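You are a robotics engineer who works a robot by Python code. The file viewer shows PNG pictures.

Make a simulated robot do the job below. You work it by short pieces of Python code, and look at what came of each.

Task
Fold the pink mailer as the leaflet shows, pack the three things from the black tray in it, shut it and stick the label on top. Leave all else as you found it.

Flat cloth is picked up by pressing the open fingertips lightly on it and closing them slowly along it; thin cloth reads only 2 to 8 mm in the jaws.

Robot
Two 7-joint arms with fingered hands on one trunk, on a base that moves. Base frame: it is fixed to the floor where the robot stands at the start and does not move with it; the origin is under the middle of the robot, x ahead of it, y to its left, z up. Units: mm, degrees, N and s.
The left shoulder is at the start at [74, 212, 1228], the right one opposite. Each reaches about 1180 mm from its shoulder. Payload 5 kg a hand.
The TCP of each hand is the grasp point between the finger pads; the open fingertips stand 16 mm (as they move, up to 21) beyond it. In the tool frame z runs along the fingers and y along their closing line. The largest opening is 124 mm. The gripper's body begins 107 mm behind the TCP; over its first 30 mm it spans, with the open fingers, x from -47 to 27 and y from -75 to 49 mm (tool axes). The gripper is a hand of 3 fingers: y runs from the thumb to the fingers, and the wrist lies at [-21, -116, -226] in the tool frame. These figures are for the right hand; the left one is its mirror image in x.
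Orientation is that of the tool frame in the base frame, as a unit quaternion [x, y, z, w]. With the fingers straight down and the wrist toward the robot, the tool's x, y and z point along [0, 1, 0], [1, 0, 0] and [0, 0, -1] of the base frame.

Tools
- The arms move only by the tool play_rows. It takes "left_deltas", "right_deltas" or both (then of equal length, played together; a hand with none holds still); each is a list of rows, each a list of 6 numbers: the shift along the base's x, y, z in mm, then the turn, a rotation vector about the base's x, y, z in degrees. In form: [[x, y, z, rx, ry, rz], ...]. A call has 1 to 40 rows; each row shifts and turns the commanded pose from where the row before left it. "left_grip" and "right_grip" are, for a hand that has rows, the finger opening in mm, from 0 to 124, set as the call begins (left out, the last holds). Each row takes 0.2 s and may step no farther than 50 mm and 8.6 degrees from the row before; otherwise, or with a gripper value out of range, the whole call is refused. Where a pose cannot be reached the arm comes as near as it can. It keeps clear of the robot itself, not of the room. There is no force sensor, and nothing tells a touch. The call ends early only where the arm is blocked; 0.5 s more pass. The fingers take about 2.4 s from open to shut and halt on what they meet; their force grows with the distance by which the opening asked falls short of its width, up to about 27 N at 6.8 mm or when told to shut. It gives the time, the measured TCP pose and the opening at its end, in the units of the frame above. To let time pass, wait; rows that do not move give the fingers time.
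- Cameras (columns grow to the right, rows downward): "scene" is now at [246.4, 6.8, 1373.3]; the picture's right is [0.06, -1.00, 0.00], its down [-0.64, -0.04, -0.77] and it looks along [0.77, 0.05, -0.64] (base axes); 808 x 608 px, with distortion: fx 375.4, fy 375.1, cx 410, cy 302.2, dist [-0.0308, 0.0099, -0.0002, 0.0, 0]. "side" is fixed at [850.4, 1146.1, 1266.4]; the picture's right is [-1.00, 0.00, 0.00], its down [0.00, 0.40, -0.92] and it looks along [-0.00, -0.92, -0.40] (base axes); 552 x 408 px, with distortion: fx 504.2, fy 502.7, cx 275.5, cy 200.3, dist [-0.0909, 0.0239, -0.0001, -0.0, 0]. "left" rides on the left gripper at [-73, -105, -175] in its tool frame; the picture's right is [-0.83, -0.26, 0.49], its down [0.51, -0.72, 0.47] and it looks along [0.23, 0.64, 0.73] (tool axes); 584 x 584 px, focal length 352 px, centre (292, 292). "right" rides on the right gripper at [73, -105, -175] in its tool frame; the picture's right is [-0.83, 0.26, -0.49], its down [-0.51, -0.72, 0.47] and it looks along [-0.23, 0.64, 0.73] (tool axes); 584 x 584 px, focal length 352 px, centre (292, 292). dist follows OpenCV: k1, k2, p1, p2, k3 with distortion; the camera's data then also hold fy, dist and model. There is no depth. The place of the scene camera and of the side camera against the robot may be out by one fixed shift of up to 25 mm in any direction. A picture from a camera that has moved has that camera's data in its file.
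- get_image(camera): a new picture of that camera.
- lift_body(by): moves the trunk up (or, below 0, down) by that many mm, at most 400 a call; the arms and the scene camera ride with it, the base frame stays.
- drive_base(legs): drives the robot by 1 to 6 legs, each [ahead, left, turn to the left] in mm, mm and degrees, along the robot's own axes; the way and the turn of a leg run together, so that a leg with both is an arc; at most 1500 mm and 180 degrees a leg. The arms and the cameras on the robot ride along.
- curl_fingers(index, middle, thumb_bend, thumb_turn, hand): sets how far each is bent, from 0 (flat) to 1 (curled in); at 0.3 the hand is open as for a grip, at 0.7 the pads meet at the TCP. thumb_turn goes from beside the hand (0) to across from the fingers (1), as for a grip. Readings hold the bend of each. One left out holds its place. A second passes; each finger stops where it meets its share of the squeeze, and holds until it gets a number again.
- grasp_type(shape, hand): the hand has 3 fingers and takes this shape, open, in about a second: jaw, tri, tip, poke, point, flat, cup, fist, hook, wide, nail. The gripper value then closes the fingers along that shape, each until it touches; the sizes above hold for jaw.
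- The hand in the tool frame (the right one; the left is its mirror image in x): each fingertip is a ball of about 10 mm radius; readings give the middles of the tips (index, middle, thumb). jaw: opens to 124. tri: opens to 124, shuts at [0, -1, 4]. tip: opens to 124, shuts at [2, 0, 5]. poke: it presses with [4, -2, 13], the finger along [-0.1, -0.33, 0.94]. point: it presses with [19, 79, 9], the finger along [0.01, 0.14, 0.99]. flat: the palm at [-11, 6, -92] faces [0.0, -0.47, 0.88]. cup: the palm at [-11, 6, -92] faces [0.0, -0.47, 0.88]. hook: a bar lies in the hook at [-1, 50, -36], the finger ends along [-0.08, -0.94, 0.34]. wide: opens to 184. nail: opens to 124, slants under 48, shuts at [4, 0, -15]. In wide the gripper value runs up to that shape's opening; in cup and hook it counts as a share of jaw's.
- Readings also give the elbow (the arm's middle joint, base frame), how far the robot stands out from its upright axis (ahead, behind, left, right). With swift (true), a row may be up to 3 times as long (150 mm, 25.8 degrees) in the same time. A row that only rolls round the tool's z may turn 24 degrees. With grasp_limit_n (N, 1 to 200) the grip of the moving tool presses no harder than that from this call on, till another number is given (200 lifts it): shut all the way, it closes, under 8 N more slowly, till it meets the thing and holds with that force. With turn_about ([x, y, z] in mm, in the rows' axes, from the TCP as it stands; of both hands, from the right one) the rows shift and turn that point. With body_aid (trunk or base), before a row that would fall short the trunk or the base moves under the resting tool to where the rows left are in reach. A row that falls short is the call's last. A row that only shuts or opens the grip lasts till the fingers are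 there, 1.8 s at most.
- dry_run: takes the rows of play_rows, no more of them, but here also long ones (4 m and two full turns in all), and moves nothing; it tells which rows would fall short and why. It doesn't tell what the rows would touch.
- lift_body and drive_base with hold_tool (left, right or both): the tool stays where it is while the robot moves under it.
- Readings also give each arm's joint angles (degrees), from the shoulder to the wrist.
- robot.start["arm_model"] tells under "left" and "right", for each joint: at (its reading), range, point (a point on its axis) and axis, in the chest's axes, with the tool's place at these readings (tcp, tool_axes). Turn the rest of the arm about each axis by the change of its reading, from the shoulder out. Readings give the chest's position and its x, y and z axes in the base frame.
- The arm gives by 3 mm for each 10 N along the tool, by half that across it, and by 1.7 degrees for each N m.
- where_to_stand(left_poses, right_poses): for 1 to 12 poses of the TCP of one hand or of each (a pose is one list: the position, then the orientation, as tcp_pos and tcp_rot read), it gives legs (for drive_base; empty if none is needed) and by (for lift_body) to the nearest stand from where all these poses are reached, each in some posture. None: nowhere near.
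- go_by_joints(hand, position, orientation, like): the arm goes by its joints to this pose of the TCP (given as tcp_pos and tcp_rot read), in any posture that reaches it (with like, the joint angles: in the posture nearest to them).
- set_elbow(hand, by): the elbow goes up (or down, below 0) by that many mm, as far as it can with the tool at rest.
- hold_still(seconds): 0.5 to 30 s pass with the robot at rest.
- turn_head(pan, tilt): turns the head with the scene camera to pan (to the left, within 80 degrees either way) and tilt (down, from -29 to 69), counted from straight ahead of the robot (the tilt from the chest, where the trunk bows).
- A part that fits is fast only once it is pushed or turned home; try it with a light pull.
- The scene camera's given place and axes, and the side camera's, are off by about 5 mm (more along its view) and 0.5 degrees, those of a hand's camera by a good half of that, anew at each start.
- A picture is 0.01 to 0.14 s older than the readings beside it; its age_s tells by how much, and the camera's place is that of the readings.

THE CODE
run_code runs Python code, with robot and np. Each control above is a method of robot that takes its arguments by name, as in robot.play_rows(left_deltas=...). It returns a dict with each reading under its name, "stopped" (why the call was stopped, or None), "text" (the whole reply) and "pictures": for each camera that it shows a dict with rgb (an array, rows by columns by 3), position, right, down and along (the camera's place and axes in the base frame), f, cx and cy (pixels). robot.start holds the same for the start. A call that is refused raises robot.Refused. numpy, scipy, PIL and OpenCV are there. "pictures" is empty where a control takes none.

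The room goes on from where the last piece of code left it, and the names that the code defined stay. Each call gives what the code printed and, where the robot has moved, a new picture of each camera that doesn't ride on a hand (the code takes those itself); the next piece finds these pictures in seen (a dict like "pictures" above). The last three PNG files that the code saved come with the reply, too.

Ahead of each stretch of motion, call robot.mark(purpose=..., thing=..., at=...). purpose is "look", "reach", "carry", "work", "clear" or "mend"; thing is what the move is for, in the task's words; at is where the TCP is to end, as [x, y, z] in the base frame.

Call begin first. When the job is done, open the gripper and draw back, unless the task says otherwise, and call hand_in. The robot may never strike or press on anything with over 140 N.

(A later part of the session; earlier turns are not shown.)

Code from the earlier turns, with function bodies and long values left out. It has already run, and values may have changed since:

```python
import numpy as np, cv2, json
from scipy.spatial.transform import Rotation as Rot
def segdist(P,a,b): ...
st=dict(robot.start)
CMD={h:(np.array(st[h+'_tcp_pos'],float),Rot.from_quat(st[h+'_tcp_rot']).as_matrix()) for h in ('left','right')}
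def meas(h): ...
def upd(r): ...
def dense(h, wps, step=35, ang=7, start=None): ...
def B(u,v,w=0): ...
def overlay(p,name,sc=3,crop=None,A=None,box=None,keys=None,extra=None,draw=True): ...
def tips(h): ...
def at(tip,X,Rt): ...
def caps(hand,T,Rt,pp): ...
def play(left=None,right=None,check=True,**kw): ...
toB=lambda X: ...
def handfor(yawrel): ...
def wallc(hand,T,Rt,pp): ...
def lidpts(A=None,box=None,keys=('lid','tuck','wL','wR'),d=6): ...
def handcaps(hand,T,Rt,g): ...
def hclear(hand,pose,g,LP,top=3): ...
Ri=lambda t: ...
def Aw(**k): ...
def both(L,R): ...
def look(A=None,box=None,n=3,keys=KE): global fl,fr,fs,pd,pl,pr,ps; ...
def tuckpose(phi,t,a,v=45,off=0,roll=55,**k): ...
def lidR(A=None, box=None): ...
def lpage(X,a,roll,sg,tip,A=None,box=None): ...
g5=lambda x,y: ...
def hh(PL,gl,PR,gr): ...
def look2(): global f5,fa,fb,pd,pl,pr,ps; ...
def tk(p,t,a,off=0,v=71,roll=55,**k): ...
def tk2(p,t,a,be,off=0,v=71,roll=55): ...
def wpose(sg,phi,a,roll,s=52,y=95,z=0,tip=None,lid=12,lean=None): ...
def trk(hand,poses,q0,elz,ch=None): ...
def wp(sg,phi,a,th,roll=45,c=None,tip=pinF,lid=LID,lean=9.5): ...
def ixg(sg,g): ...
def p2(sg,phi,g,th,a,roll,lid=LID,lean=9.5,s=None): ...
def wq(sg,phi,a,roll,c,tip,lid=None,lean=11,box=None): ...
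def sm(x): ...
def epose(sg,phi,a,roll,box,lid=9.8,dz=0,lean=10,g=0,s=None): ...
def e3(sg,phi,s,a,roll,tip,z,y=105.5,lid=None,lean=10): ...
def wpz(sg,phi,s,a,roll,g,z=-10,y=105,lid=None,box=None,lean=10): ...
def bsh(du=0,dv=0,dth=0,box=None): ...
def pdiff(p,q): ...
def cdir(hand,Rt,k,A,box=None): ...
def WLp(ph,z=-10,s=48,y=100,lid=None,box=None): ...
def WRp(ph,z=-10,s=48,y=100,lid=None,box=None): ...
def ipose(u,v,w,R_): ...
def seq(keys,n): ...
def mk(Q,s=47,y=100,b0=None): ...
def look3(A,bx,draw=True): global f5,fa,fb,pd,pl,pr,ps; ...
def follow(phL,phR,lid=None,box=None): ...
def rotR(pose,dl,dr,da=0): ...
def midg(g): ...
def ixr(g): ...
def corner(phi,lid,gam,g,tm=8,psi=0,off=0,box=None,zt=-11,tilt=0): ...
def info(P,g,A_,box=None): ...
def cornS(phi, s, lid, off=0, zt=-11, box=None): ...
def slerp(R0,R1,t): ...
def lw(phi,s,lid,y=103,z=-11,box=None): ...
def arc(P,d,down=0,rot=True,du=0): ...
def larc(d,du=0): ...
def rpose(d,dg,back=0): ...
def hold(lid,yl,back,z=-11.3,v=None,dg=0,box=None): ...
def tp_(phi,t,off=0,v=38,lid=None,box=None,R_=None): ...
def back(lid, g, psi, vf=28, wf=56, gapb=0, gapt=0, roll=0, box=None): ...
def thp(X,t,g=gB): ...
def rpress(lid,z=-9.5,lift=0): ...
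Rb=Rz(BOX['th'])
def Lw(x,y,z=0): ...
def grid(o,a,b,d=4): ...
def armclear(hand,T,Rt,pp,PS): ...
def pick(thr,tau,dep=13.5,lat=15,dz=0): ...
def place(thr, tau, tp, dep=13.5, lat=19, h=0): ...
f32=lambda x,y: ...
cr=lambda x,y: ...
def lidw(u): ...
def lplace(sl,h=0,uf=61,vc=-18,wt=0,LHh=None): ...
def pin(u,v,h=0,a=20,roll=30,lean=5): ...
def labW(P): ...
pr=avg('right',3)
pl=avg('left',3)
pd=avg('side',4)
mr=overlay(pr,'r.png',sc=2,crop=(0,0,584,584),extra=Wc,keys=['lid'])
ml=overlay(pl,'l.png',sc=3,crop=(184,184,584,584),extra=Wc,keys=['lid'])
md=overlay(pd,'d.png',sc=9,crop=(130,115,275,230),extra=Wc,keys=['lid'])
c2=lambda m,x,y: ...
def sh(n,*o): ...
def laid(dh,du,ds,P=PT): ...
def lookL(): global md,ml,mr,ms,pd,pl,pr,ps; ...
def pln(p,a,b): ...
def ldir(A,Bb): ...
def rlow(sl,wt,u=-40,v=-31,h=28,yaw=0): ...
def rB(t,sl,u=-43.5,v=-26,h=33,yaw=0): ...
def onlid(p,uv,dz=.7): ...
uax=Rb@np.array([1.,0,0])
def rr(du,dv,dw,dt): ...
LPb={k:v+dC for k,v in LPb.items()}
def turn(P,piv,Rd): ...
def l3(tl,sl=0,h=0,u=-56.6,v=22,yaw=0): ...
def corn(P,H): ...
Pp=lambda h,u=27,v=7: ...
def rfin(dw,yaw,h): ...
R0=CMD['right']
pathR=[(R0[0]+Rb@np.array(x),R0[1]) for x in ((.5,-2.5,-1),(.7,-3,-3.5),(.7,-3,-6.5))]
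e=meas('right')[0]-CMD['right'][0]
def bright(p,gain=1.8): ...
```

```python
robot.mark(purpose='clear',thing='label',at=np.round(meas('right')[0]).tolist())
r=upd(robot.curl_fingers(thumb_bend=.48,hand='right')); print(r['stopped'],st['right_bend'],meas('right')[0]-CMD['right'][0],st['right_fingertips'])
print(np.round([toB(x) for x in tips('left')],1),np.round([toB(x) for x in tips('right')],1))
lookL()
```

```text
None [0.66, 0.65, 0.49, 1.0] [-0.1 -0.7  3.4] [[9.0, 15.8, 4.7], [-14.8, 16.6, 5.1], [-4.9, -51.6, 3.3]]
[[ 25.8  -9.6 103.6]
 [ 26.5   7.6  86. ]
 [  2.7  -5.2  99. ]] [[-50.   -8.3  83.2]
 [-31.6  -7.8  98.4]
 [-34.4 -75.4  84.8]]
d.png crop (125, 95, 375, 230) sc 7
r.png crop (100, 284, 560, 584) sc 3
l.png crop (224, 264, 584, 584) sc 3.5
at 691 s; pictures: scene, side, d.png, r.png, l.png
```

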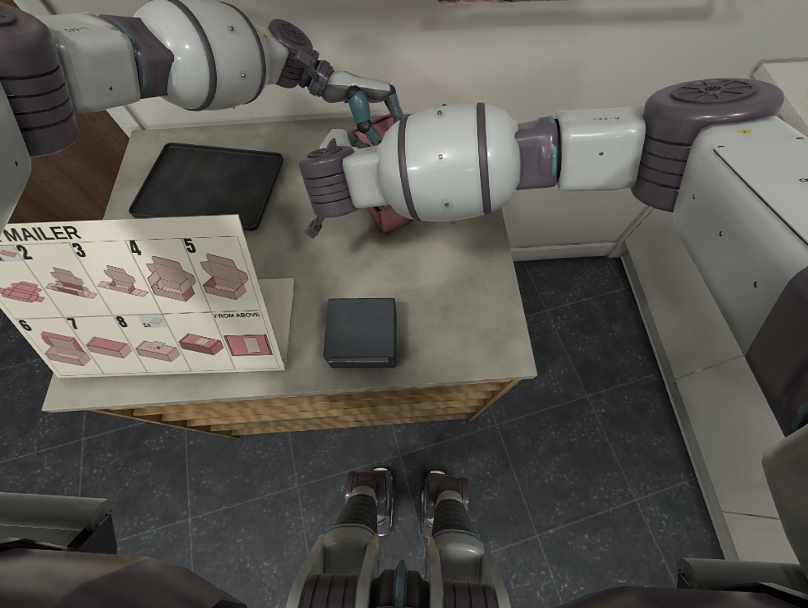

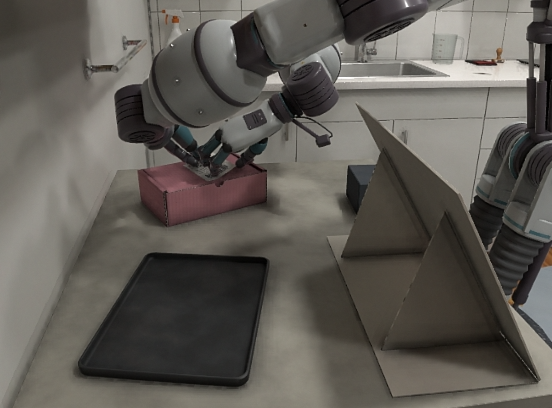

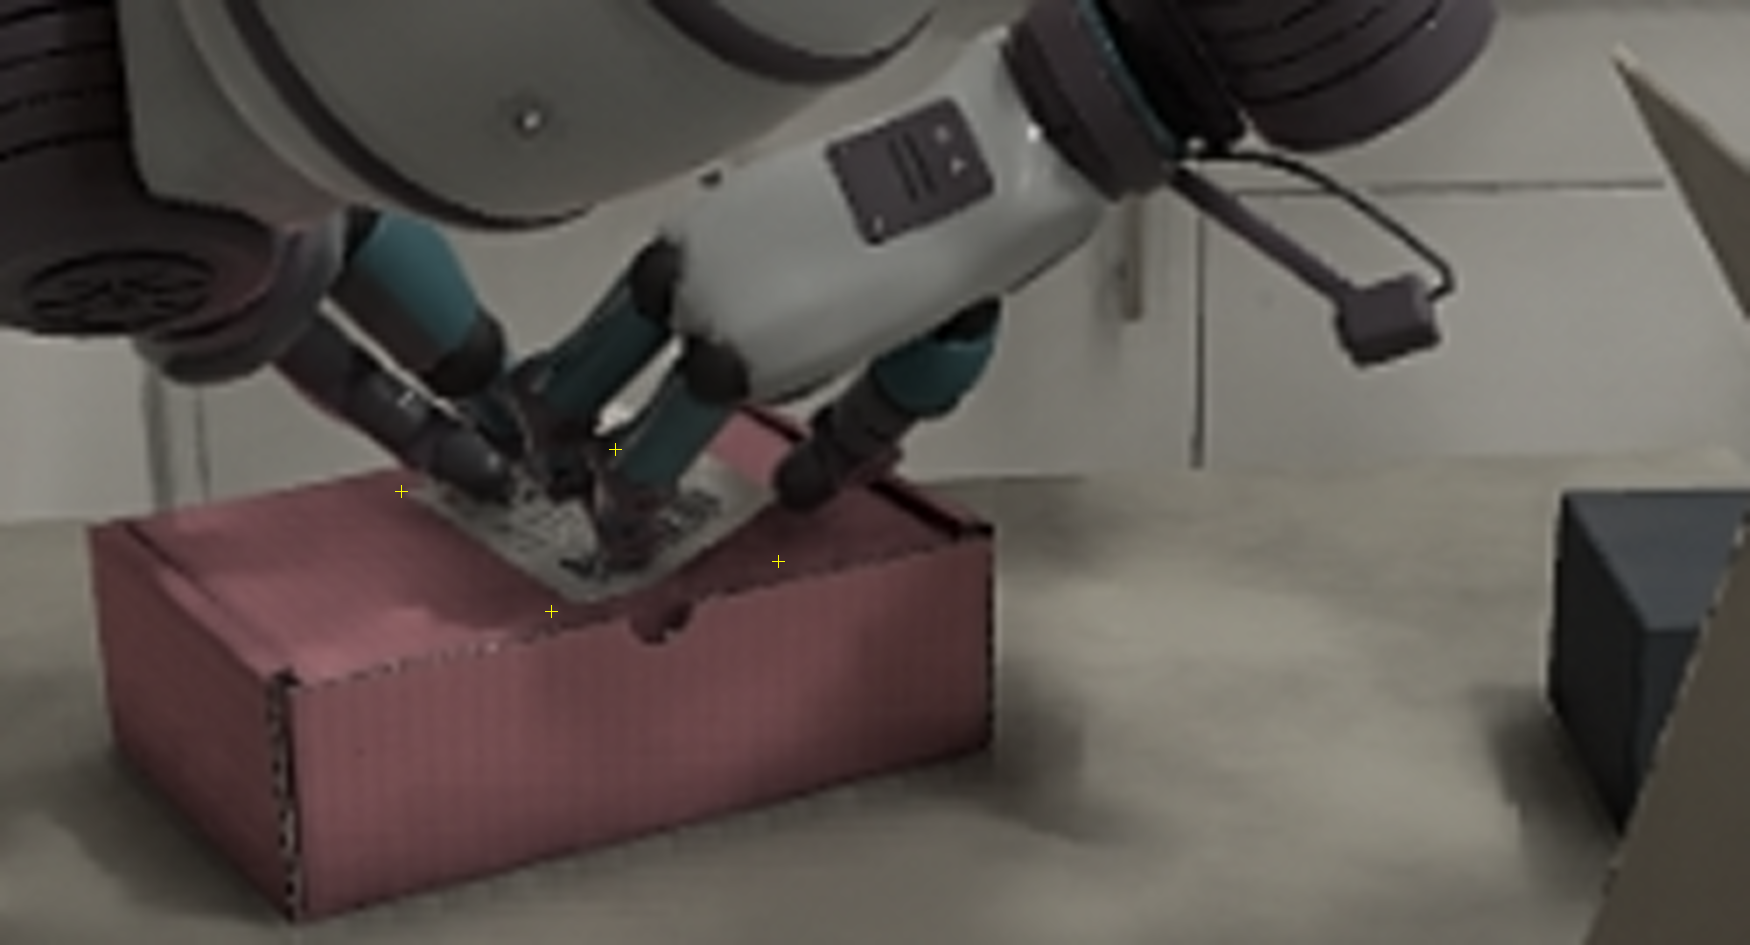

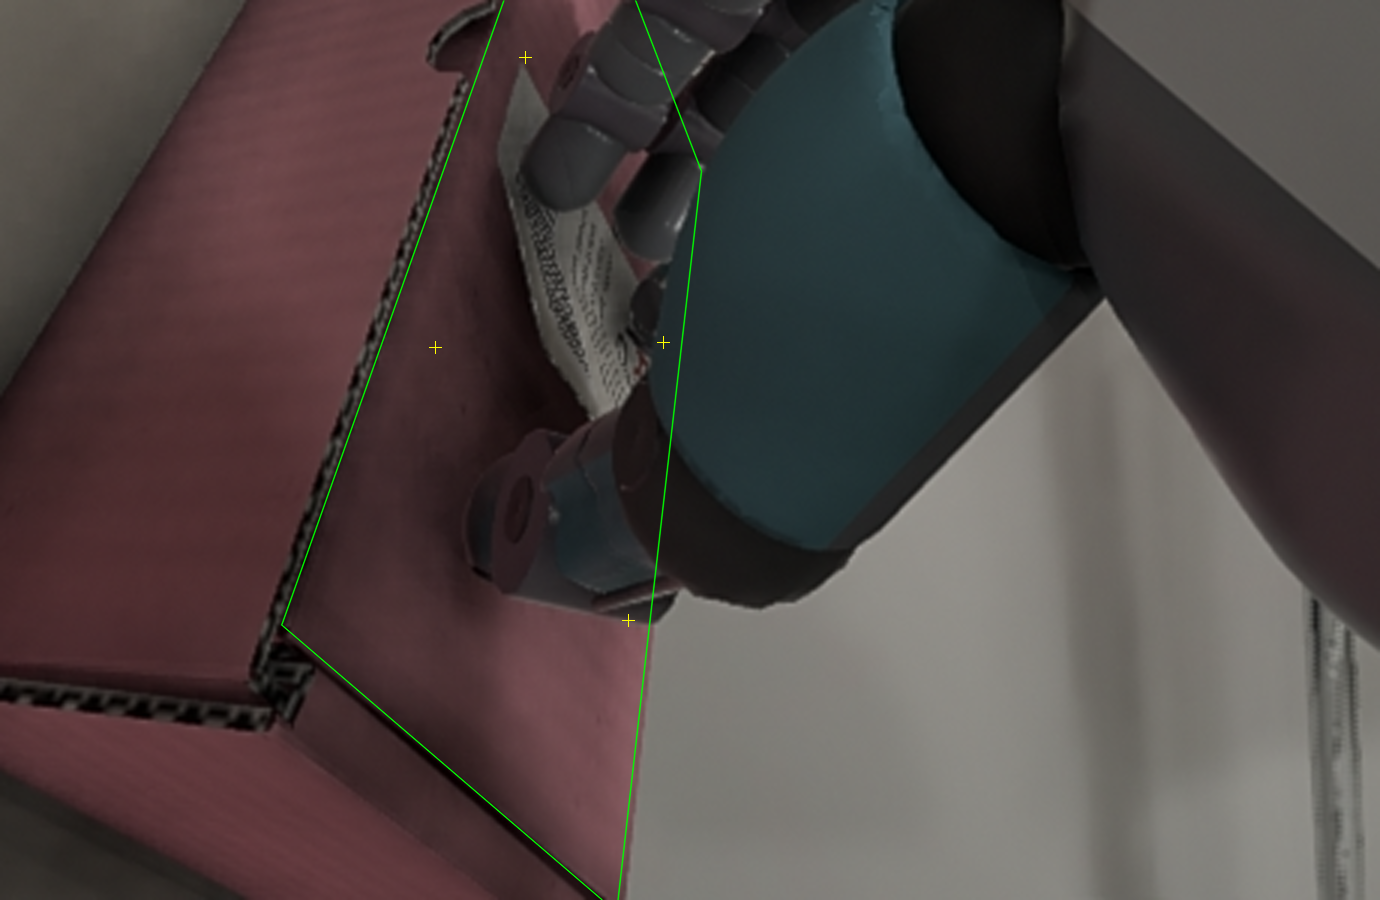

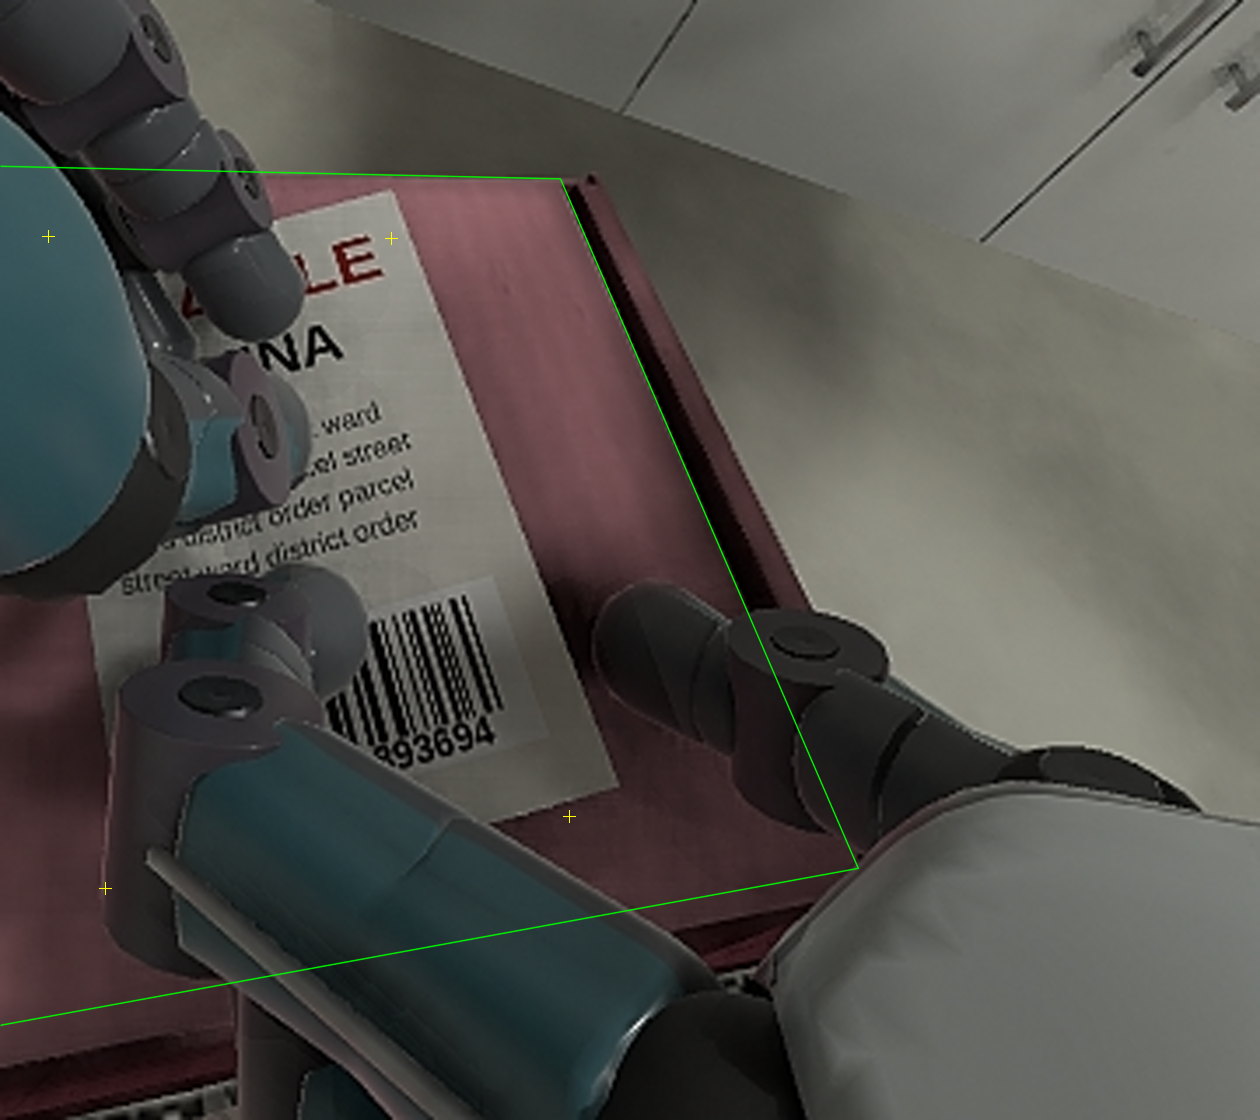

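```python
def dabs(PF,start,pts,hl=9,hp=-2,dwell=1):
    out=[]; u0,v0=start
    for u,v in pts:
        out+=[PF(3.5,u0,v0),PF(hl,u0+(u-u0)*.15,v0+(v-v0)*.15),PF(hl+1,(u+u0)/2,(v+v0)/2),PF(hl-1,u0+(u-u0)*.92,v0+(v-v0)*.92),PF(3.5,u,v),PF(hp,u,v)]+[PF(hp,u,v)]*dwell
        u0,v0=u,v
    return out
pathL=dabs(Pp,(27,7),[(34,-16),(38,-39)])+[Pp(3.5,38,-39),Pp(11,40,-36)]
PRn=meas('right'); print([hh(a,3,PRn,14)[0] for a in pathL])
robot.mark(purpose='work',thing='label',at=np.round(pathL[-3][0]).tolist())
r=play(left=pathL)
print(np.round([toB(x) for x in tips('left')],1),np.round([toB(x) for x in tips('right')],1))
lookL()
```

```text
[12, 13, 13, 12, 10, 8, 8, 10, 12, 14, 14, 11, 8, 8, 11, 17]
left tcp [989.1  49.5 931.7] err [-0.1  1.5  0. ] [-0.1  0.2  0. ] grip 4.8 elbow [722.5, 447.6, 1277.6] q [86.7, 30.8, -110.6, 65.7, -21.5, 51.2, 139.0]
[[ 39.5 -51.1 112.6]
 [ 40.3 -34.   94.9]
 [ 16.  -47.8 107.4]] [[-48.1  -6.9  82.9]
 [-31.4  -6.7  98. ]
 [-34.5 -74.3  84.5]]
d.png crop (125, 95, 375, 230) sc 7
r.png crop (100, 284, 560, 584) sc 3
l.png crop (224, 264, 584, 584) sc 3.5
at 695 s; pictures: scene, side, d.png, r.png, l.png
```

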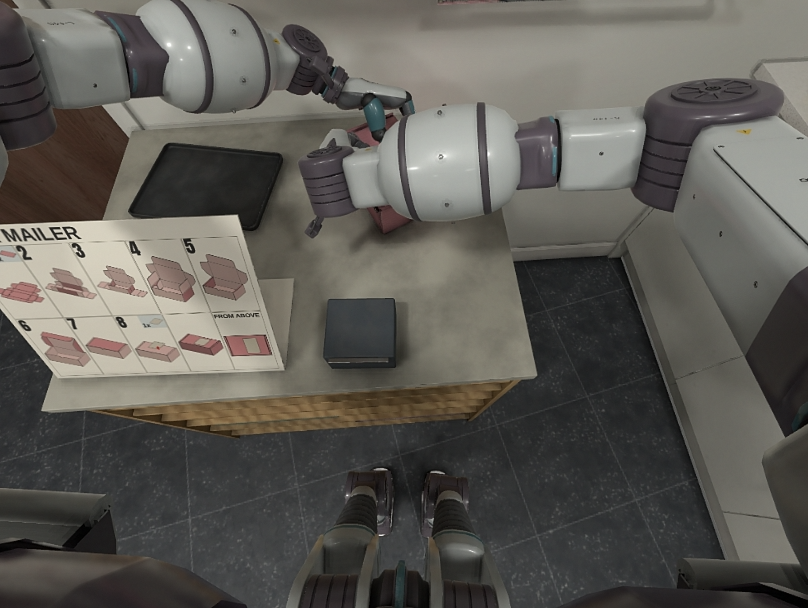

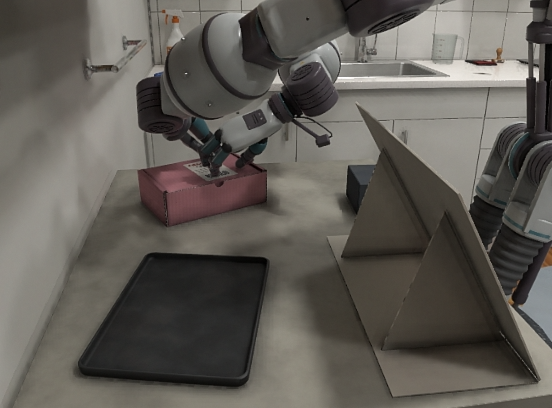

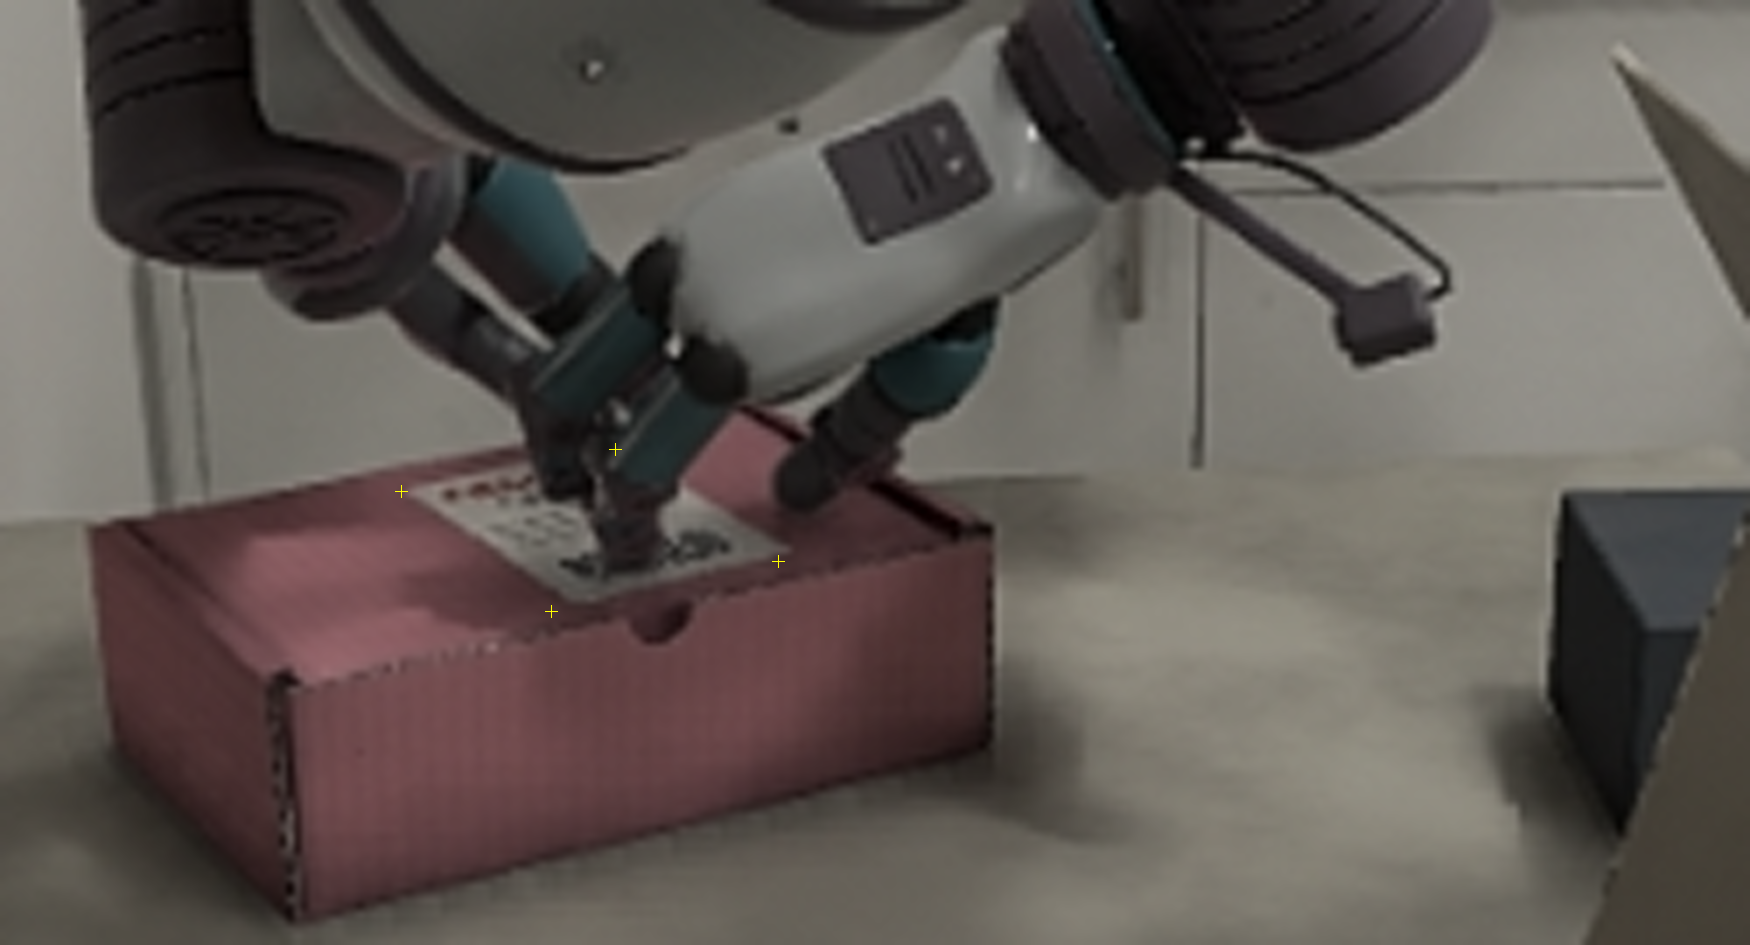

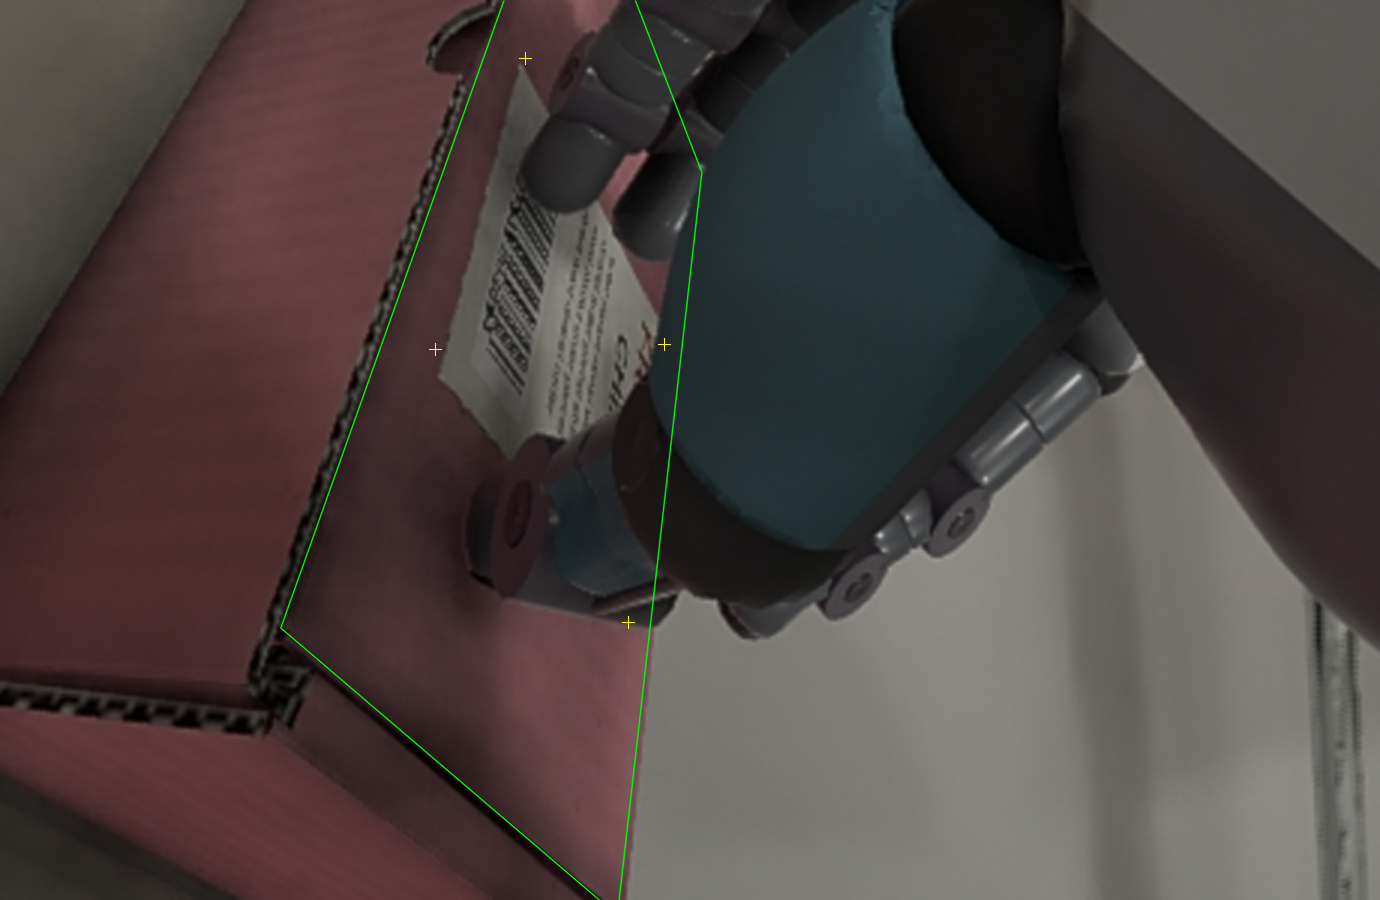

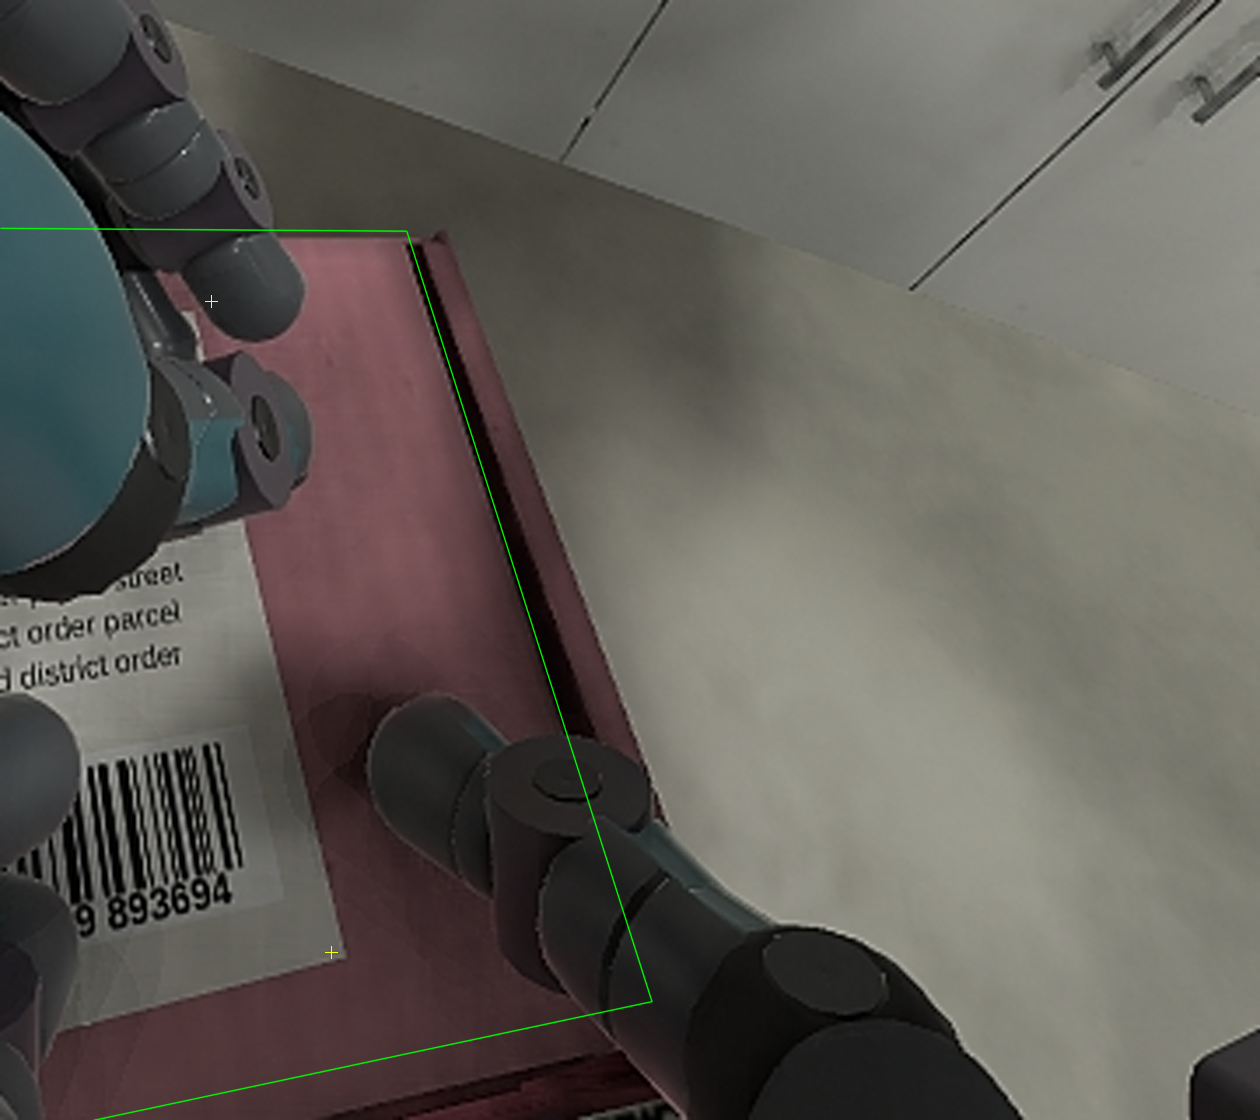

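```python
cN=[onlid(pl,ml(346,958),2),onlid(pl,ml(246,522),2),onlid(pl,ml(192,313),2),onlid(pl,ml(55,1033),2),onlid(pr,c2(mr,521,62),2),onlid(pr,c2(mr,439,378),2)]
print(cN)
T,R=meas('right'); ixT=np.array(st['right_fingertips'][0]); print(T-CMD['right'][0])
LC=np.array([-2.5,-16.5]); ya=np.radians(3.3)
lab=lambda a,b: LC+np.array([a*np.cos(ya)-b*np.sin(ya),a*np.sin(ya)+b*np.cos(ya)])
Rs=Rot.from_rotvec(-uax*np.radians(6)).as_matrix()@CMD['right'][1]
ctw=lambda u:83.2+(u+50)*np.tan(np.radians(2.1))
def sp(a,b,d=2.2,Rt=Rs):
    u,v=lab(a,b); return at(ixT,B(u,v,ctw(u)-d),Rt)
pts=[(-48,10),(48,10),(48,29),(-48,29)]
for hold in ((45,88),(20,90),(55,92)):
  PH_=Pp(-4,*hold); q,e,pp,c=trk('left',dense('left',[PH_]),st['left_joint angles'],1270)[-1]
  print(hold,np.round(q),c,hclear('left',PH_,4,LPb,4))
  print('   ',[(a,b,hh(PH_,4,sp(a,b),14)[0]) for a in(-48,0,48) for b in (29,10)])
for a,b in((-48,29),(48,29),(48,-29),(-48,-29)):
    P=sp(a,b); q,e,pp,c=trk('right',dense('right',[P]),st['right_joint angles'],1205)[-1]
    print(a,b,np.round(q),round(float(e),1),c,np.round([toB(P[0]+P[1]@np.array(x)) for x in st['right_fingertips']],1).tolist(),hclear('right',P,14,LPb,4)[1:])
    qL_,eL,ppL,cL=trk('left',dense('left',[Pp(-4,45,88)]),st['left_joint angles'],1270)[-1]
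    CR=caps('right',P[0],P[1],pp); CL=caps('left',*Pp(-4,45,88),ppL)
    print('    arms',min((round(float(segdist(np.linspace(a1,b1,8),a2,b2).min()-r1-r2)),n1,n2) for n1,a1,b1,r1 in CL for n2,a2,b2,r2 in CR if not(n1 in('fing','thumb') and n2 in ('fing','thumb'))))
```

```text
[array([-57.9, -56.9,  73.5]), array([  9.9, -53.6,  75.7]), array([ 54.8, -50.2,  77.2]), array([-60.3, -13. ,  73.4]), array([-65.2,  14.3,  73.2]), array([-59.1, -60.7,  73.4])]
[ 1.  -0.3  3. ]
(45, 88) [  84.    9. -147.   16.   22.   80.  123.] {'leaf': (87, 'upper'), 'shelf': (88, 'bulb')} [(-4.0, 'mid3', 'lid'), (7.8, 'th3', 'lid'), (10.0, 'mid2', 'lid'), (13.1, 'ix3', 'lid')]
    [(-48, 29, 66), (-48, 10, 80), (0, 29, 40), (0, 10, 55), (48, 29, 20), (48, 10, 35)]
(20, 90) [  87.   15. -138.   26.   12.   76.  122.] {'leaf': (110, 'upper'), 'shelf': (78, 'bulb')} [(-3.7, 'mid3', 'lid'), (7.8, 'th3', 'lid'), (10.1, 'mid2', 'lid'), (13.1, 'ix3', 'lid')]
    [(-48, 29, 54), (-48, 10, 70), (0, 29, 33), (0, 10, 47), (48, 29, 16), (48, 10, 31)]
(55, 92) [  81.    8. -127.    9.    2.   82.  126.] {'leaf': (65, 'upper'), 'shelf': (96, 'bulb')} [(-3.8, 'mid3', 'lid'), (7.8, 'th3', 'lid'), (10.2, 'mid2', 'lid'), (13.1, 'ix3', 'lid')]
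    [(-48, 29, 75), (-48, 10, 89), (0, 29, 48), (0, 10, 63), (48, 29, 27), (48, 10, 41)]
-48 29 [  78.   12. -101.   94.   15.  -82.   46.] 0.0 {'leaf': (84, 'wrist')} [[-52.1, 9.7, 80.9], [-35.5, 11.7, 96.0], [-38.7, -57.1, 90.4]] [(4.5, 'th3', 'lid'), (11.8, 'ix3', 'F'), (13.0, 'ix2', 'F')]
    arms (59, 'upper', 'wrist')
48 29 [ 77.  20. -97.  94.  15. -75.  40.] 0.0 {} [[43.8, 15.2, 84.4], [60.4, 17.2, 99.5], [57.1, -51.6, 93.9]] [(4.9, 'th3', 'lid'), (14.8, 'mid3', 'lid'), (15.8, 'ix2', 'lid')]
    arms (39, 'thumb', 'palm')
48 -29 [ 76.  25. -98. 103.  13. -79.  43.] 0.0 {} [[47.1, -42.7, 84.6], [63.7, -40.7, 99.6], [60.5, -109.5, 94.0]] [(4.8, 'th3', 'lid'), (14.9, 'mid3', 'lid'), (15.9, 'ix2', 'lid')]
    arms (83, 'thumb', 'palm')
-48 -29 [  78.   17. -103.  104.   14.  -87.   49.] 0.0 {'leaf': (86, 'wrist'), 'disp': (102, 'cam')} [[-48.8, -48.2, 81.0], [-32.1, -46.3, 96.1], [-35.4, -115.0, 90.5]] [(4.6, 'th3', 'lid'), (14.6, 'mid3', 'lid'), (15.6, 'ix2', 'lid')]
    arms (76, 'upper', 'wrist')
at 695 s; pictures: none, as the robot has not moved
```

```python
Pl=lambda h,a,b:Pp(h,*lab(a,b))
pathL=[Pl(9,46,-26),Pl(3.5,47,-28),Pl(-.5,47,-28)]+[Pl(-.5,47,b) for b in (-22,-12,0,12,22,28)]+[Pl(-.5,47,28),Pl(4,47,28),Pp(10,41,24),Pp(11,38,44),Pp(10,35,62),Pp(6,34,70),Pp(1,34,70),Pp(-2.5,34,70),Pp(-5,34,70)]
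PRn=meas('right'); print(min(hh(a,3,PRn,14) for a in pathL), hh(pathL[-1],4,sp(28,29,Rt=Rot.from_rotvec(-uax*np.radians(9)).as_matrix()@CMD['right'][1]),14))
robot.mark(purpose='work',thing='label',at=np.round(pathL[-1][0]).tolist())
r=play(left=pathL)
print(np.round([toB(x) for x in tips('left')],1),np.round([toB(x) for x in tips('right')],1))
lookL()
```

```text
(15, 'th1', 'mid2') (9, 'th2', 'ix1')
left tcp [1073.7  107.8  921.5] err [-2.2 -1.4  6. ] [-0.3  0.  -0. ] grip 5.2 elbow [744.7, 365.7, 1240.5] q [82.1, 20.3, -106.9, 34.0, -19.1, 70.9, 131.7]
[[ 34.8  51.5 102.5]
 [ 33.   68.7  87.6]
 [ 11.4  54.9  97.1]] [[-49.1  -7.3  84.8]
 [-31.5  -7.7  99.6]
 [-34.7 -75.3  86.1]]
d.png crop (125, 95, 375, 230) sc 7
r.png crop (100, 284, 560, 584) sc 3
l.png crop (224, 264, 584, 584) sc 3.5
at 699 s; pictures: scene, side, d.png, r.png, l.png
```

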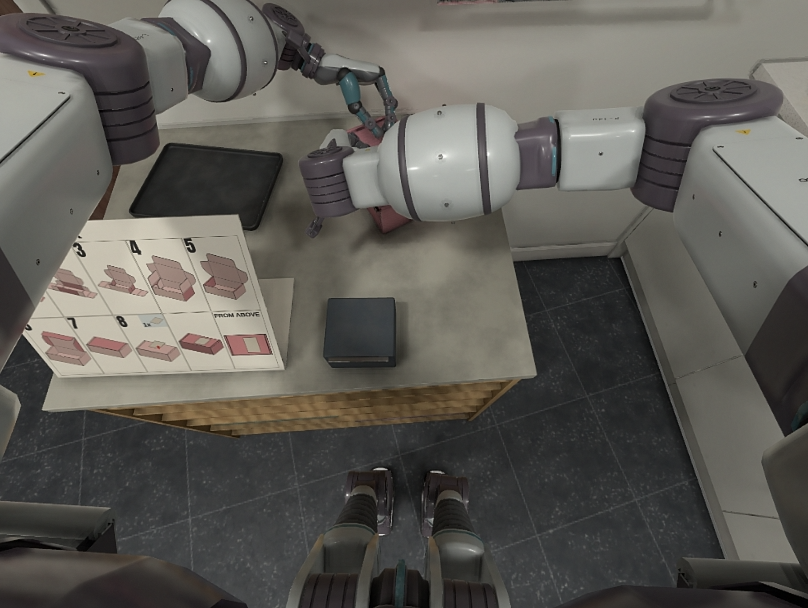

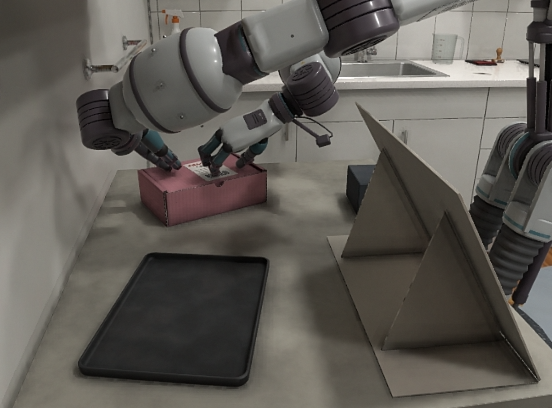

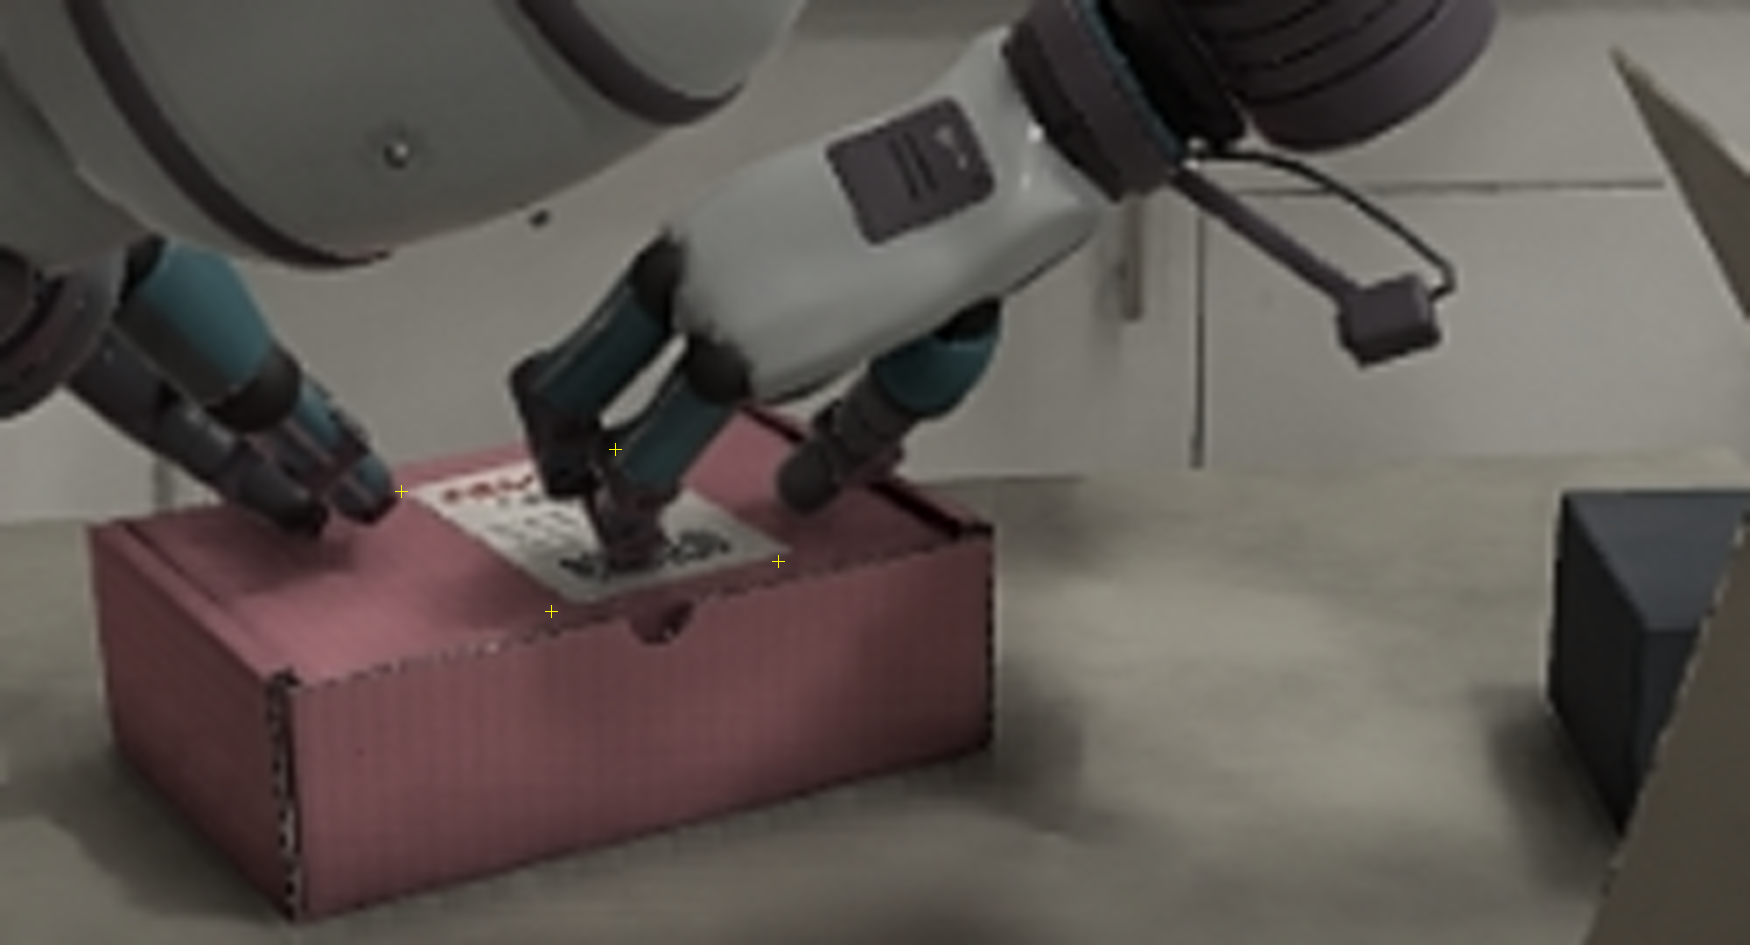

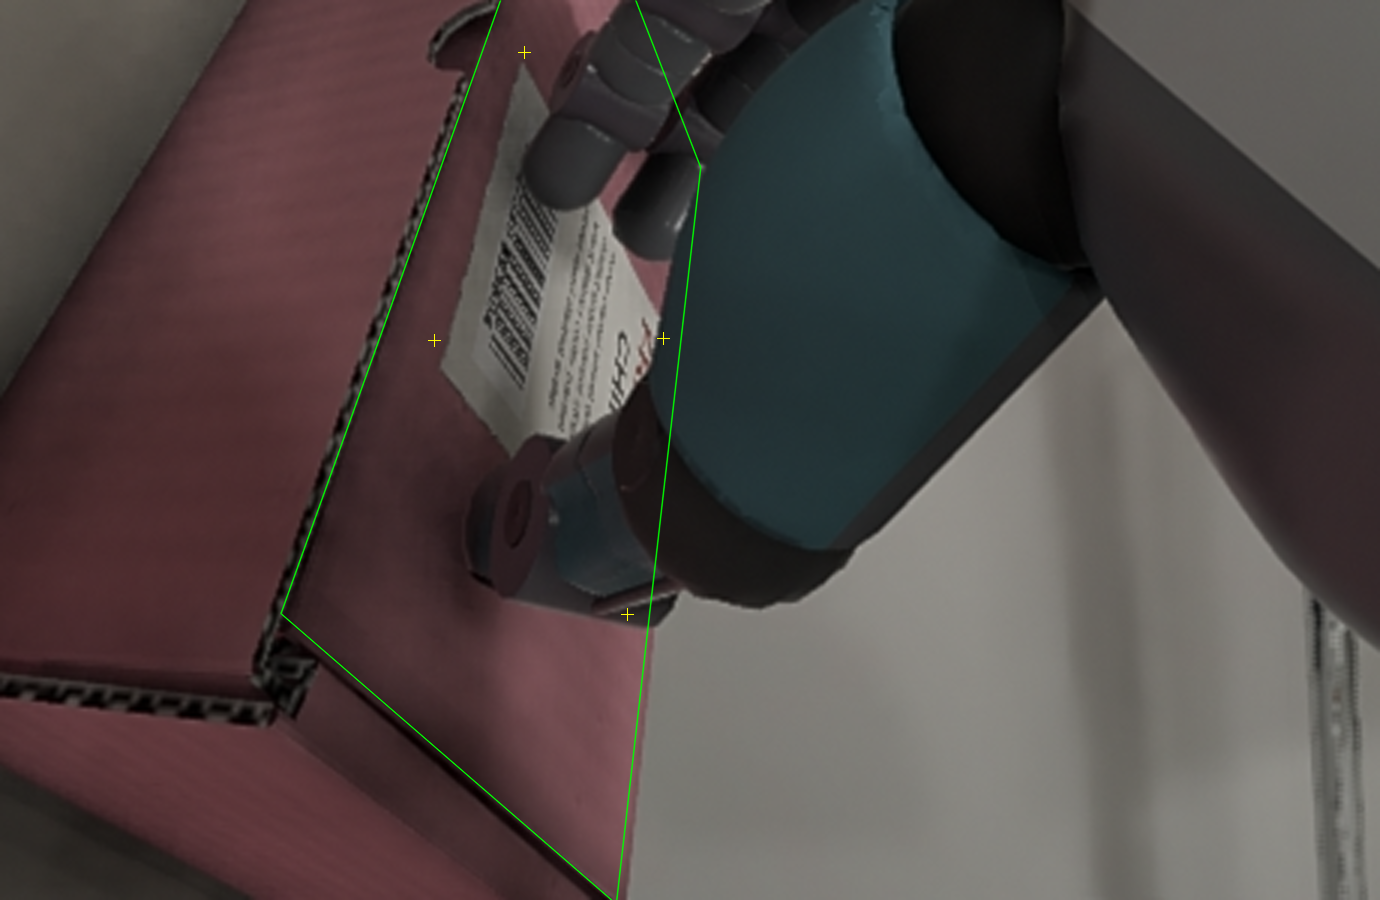

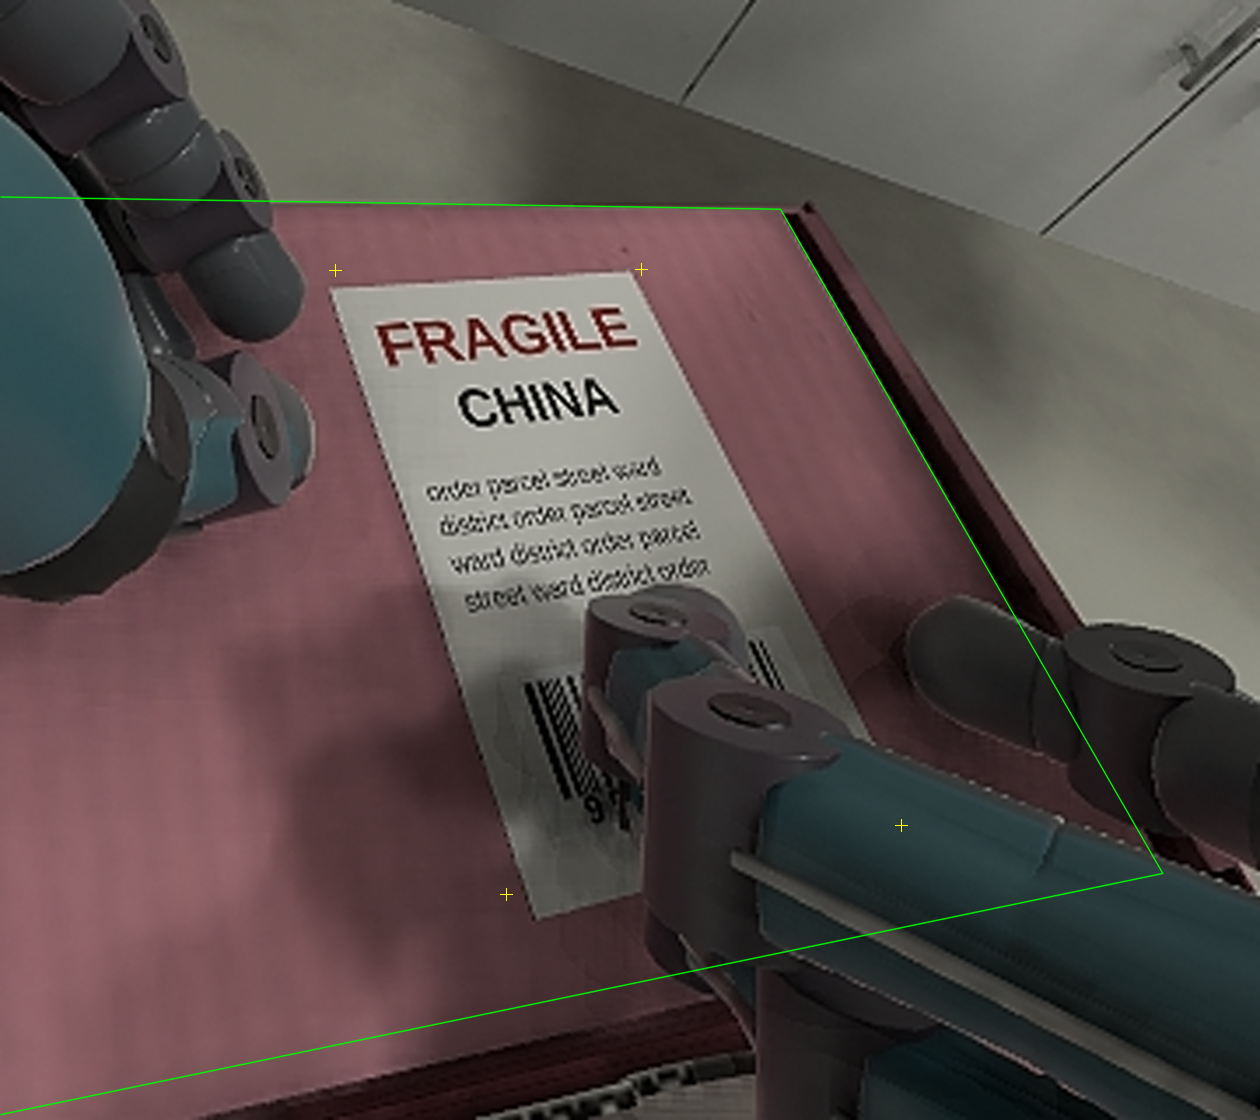

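```python
R0=CMD['right']; ix0=toB(R0[0]+R0[1]@ixT); print(ix0)
def sp(a,b,tilt=9,up=1.0):
    u,v=lab(a,b); Rt=Rot.from_rotvec(-uax*np.radians(tilt)).as_matrix()@R0[1]
    return at(ixT,B(u,v,ix0[2]+(u-ix0[0])*np.tan(np.radians(2.1))+up),Rt)
seq=[(-47,17,2),(-47,24,4),(-44,28,5),(-32,28,6),(-16,28,6),(0,28,6),(12,27,6),(22,20,7),(26,12,8),(20,9,9),(4,9,9),(-14,9,9),(-32,9,9),(-44,7,9),(-47,0,9),(-44,-8,9),(-32,-10,9),(-14,-10,9),(4,-10,9),(20,-10,9),(28,-13,9),(30,-20,9),(28,-27,9),(18,-28,9),(2,-28,9),(-16,-28,9),(-34,-28,9),(-44,-28,9),(-47,-28,9)]
pathR=[sp(*s) for s in seq]+[sp(-47,-28,9,1),sp(-47,-28,9,6),sp(-47,-29,9,14)]
PLn=meas('left'); print(min(hh(PLn,5,p,14) for p in pathR))
thT=np.array(st['right_fingertips'][2]); print([np.round(toB(p[0]+p[1]@thT)[1:]).tolist() for p in pathR[::4]])
robot.mark(purpose='work',thing='label',at=np.round(pathR[-3][0]).tolist())
r=play(right=pathR)
print(np.round([toB(x) for x in tips('left')],1),np.round([toB(x) for x in tips('right')],1))
lookL()
```

```text
[-48.8  -7.7  79.7]
(12, 'th2', 'mid1')
[[-70.0, 85.0], [-56.0, 91.0], [-70.0, 95.0], [-76.0, 94.0], [-95.0, 94.0], [-94.0, 96.0], [-111.0, 96.0], [-113.0, 94.0]]
right tcp [932.7 100.3 925.9] err [-0.5 -0.2  0.5] [-0.  -0.1  0.1] grip 45.7 elbow [745.8, -293.8, 1215.6] q [78.9, 16.4, -101.7, 103.5, 17.9, -87.2, 46.5]
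[[ 34.1  52.7 102.3]
 [ 34.9  68.8  85.2]
 [ 10.6  56.1  97. ]] [[ -49.1  -50.7   96. ]
 [ -31.3  -45.9  109.3]
 [ -35.5 -108.5  104.9]]
d.png crop (125, 95, 375, 230) sc 7
r.png crop (100, 284, 560, 584) sc 3
l.png crop (224, 264, 584, 584) sc 3.5
at 706 s; pictures: scene, side, d.png, r.png, l.png
```

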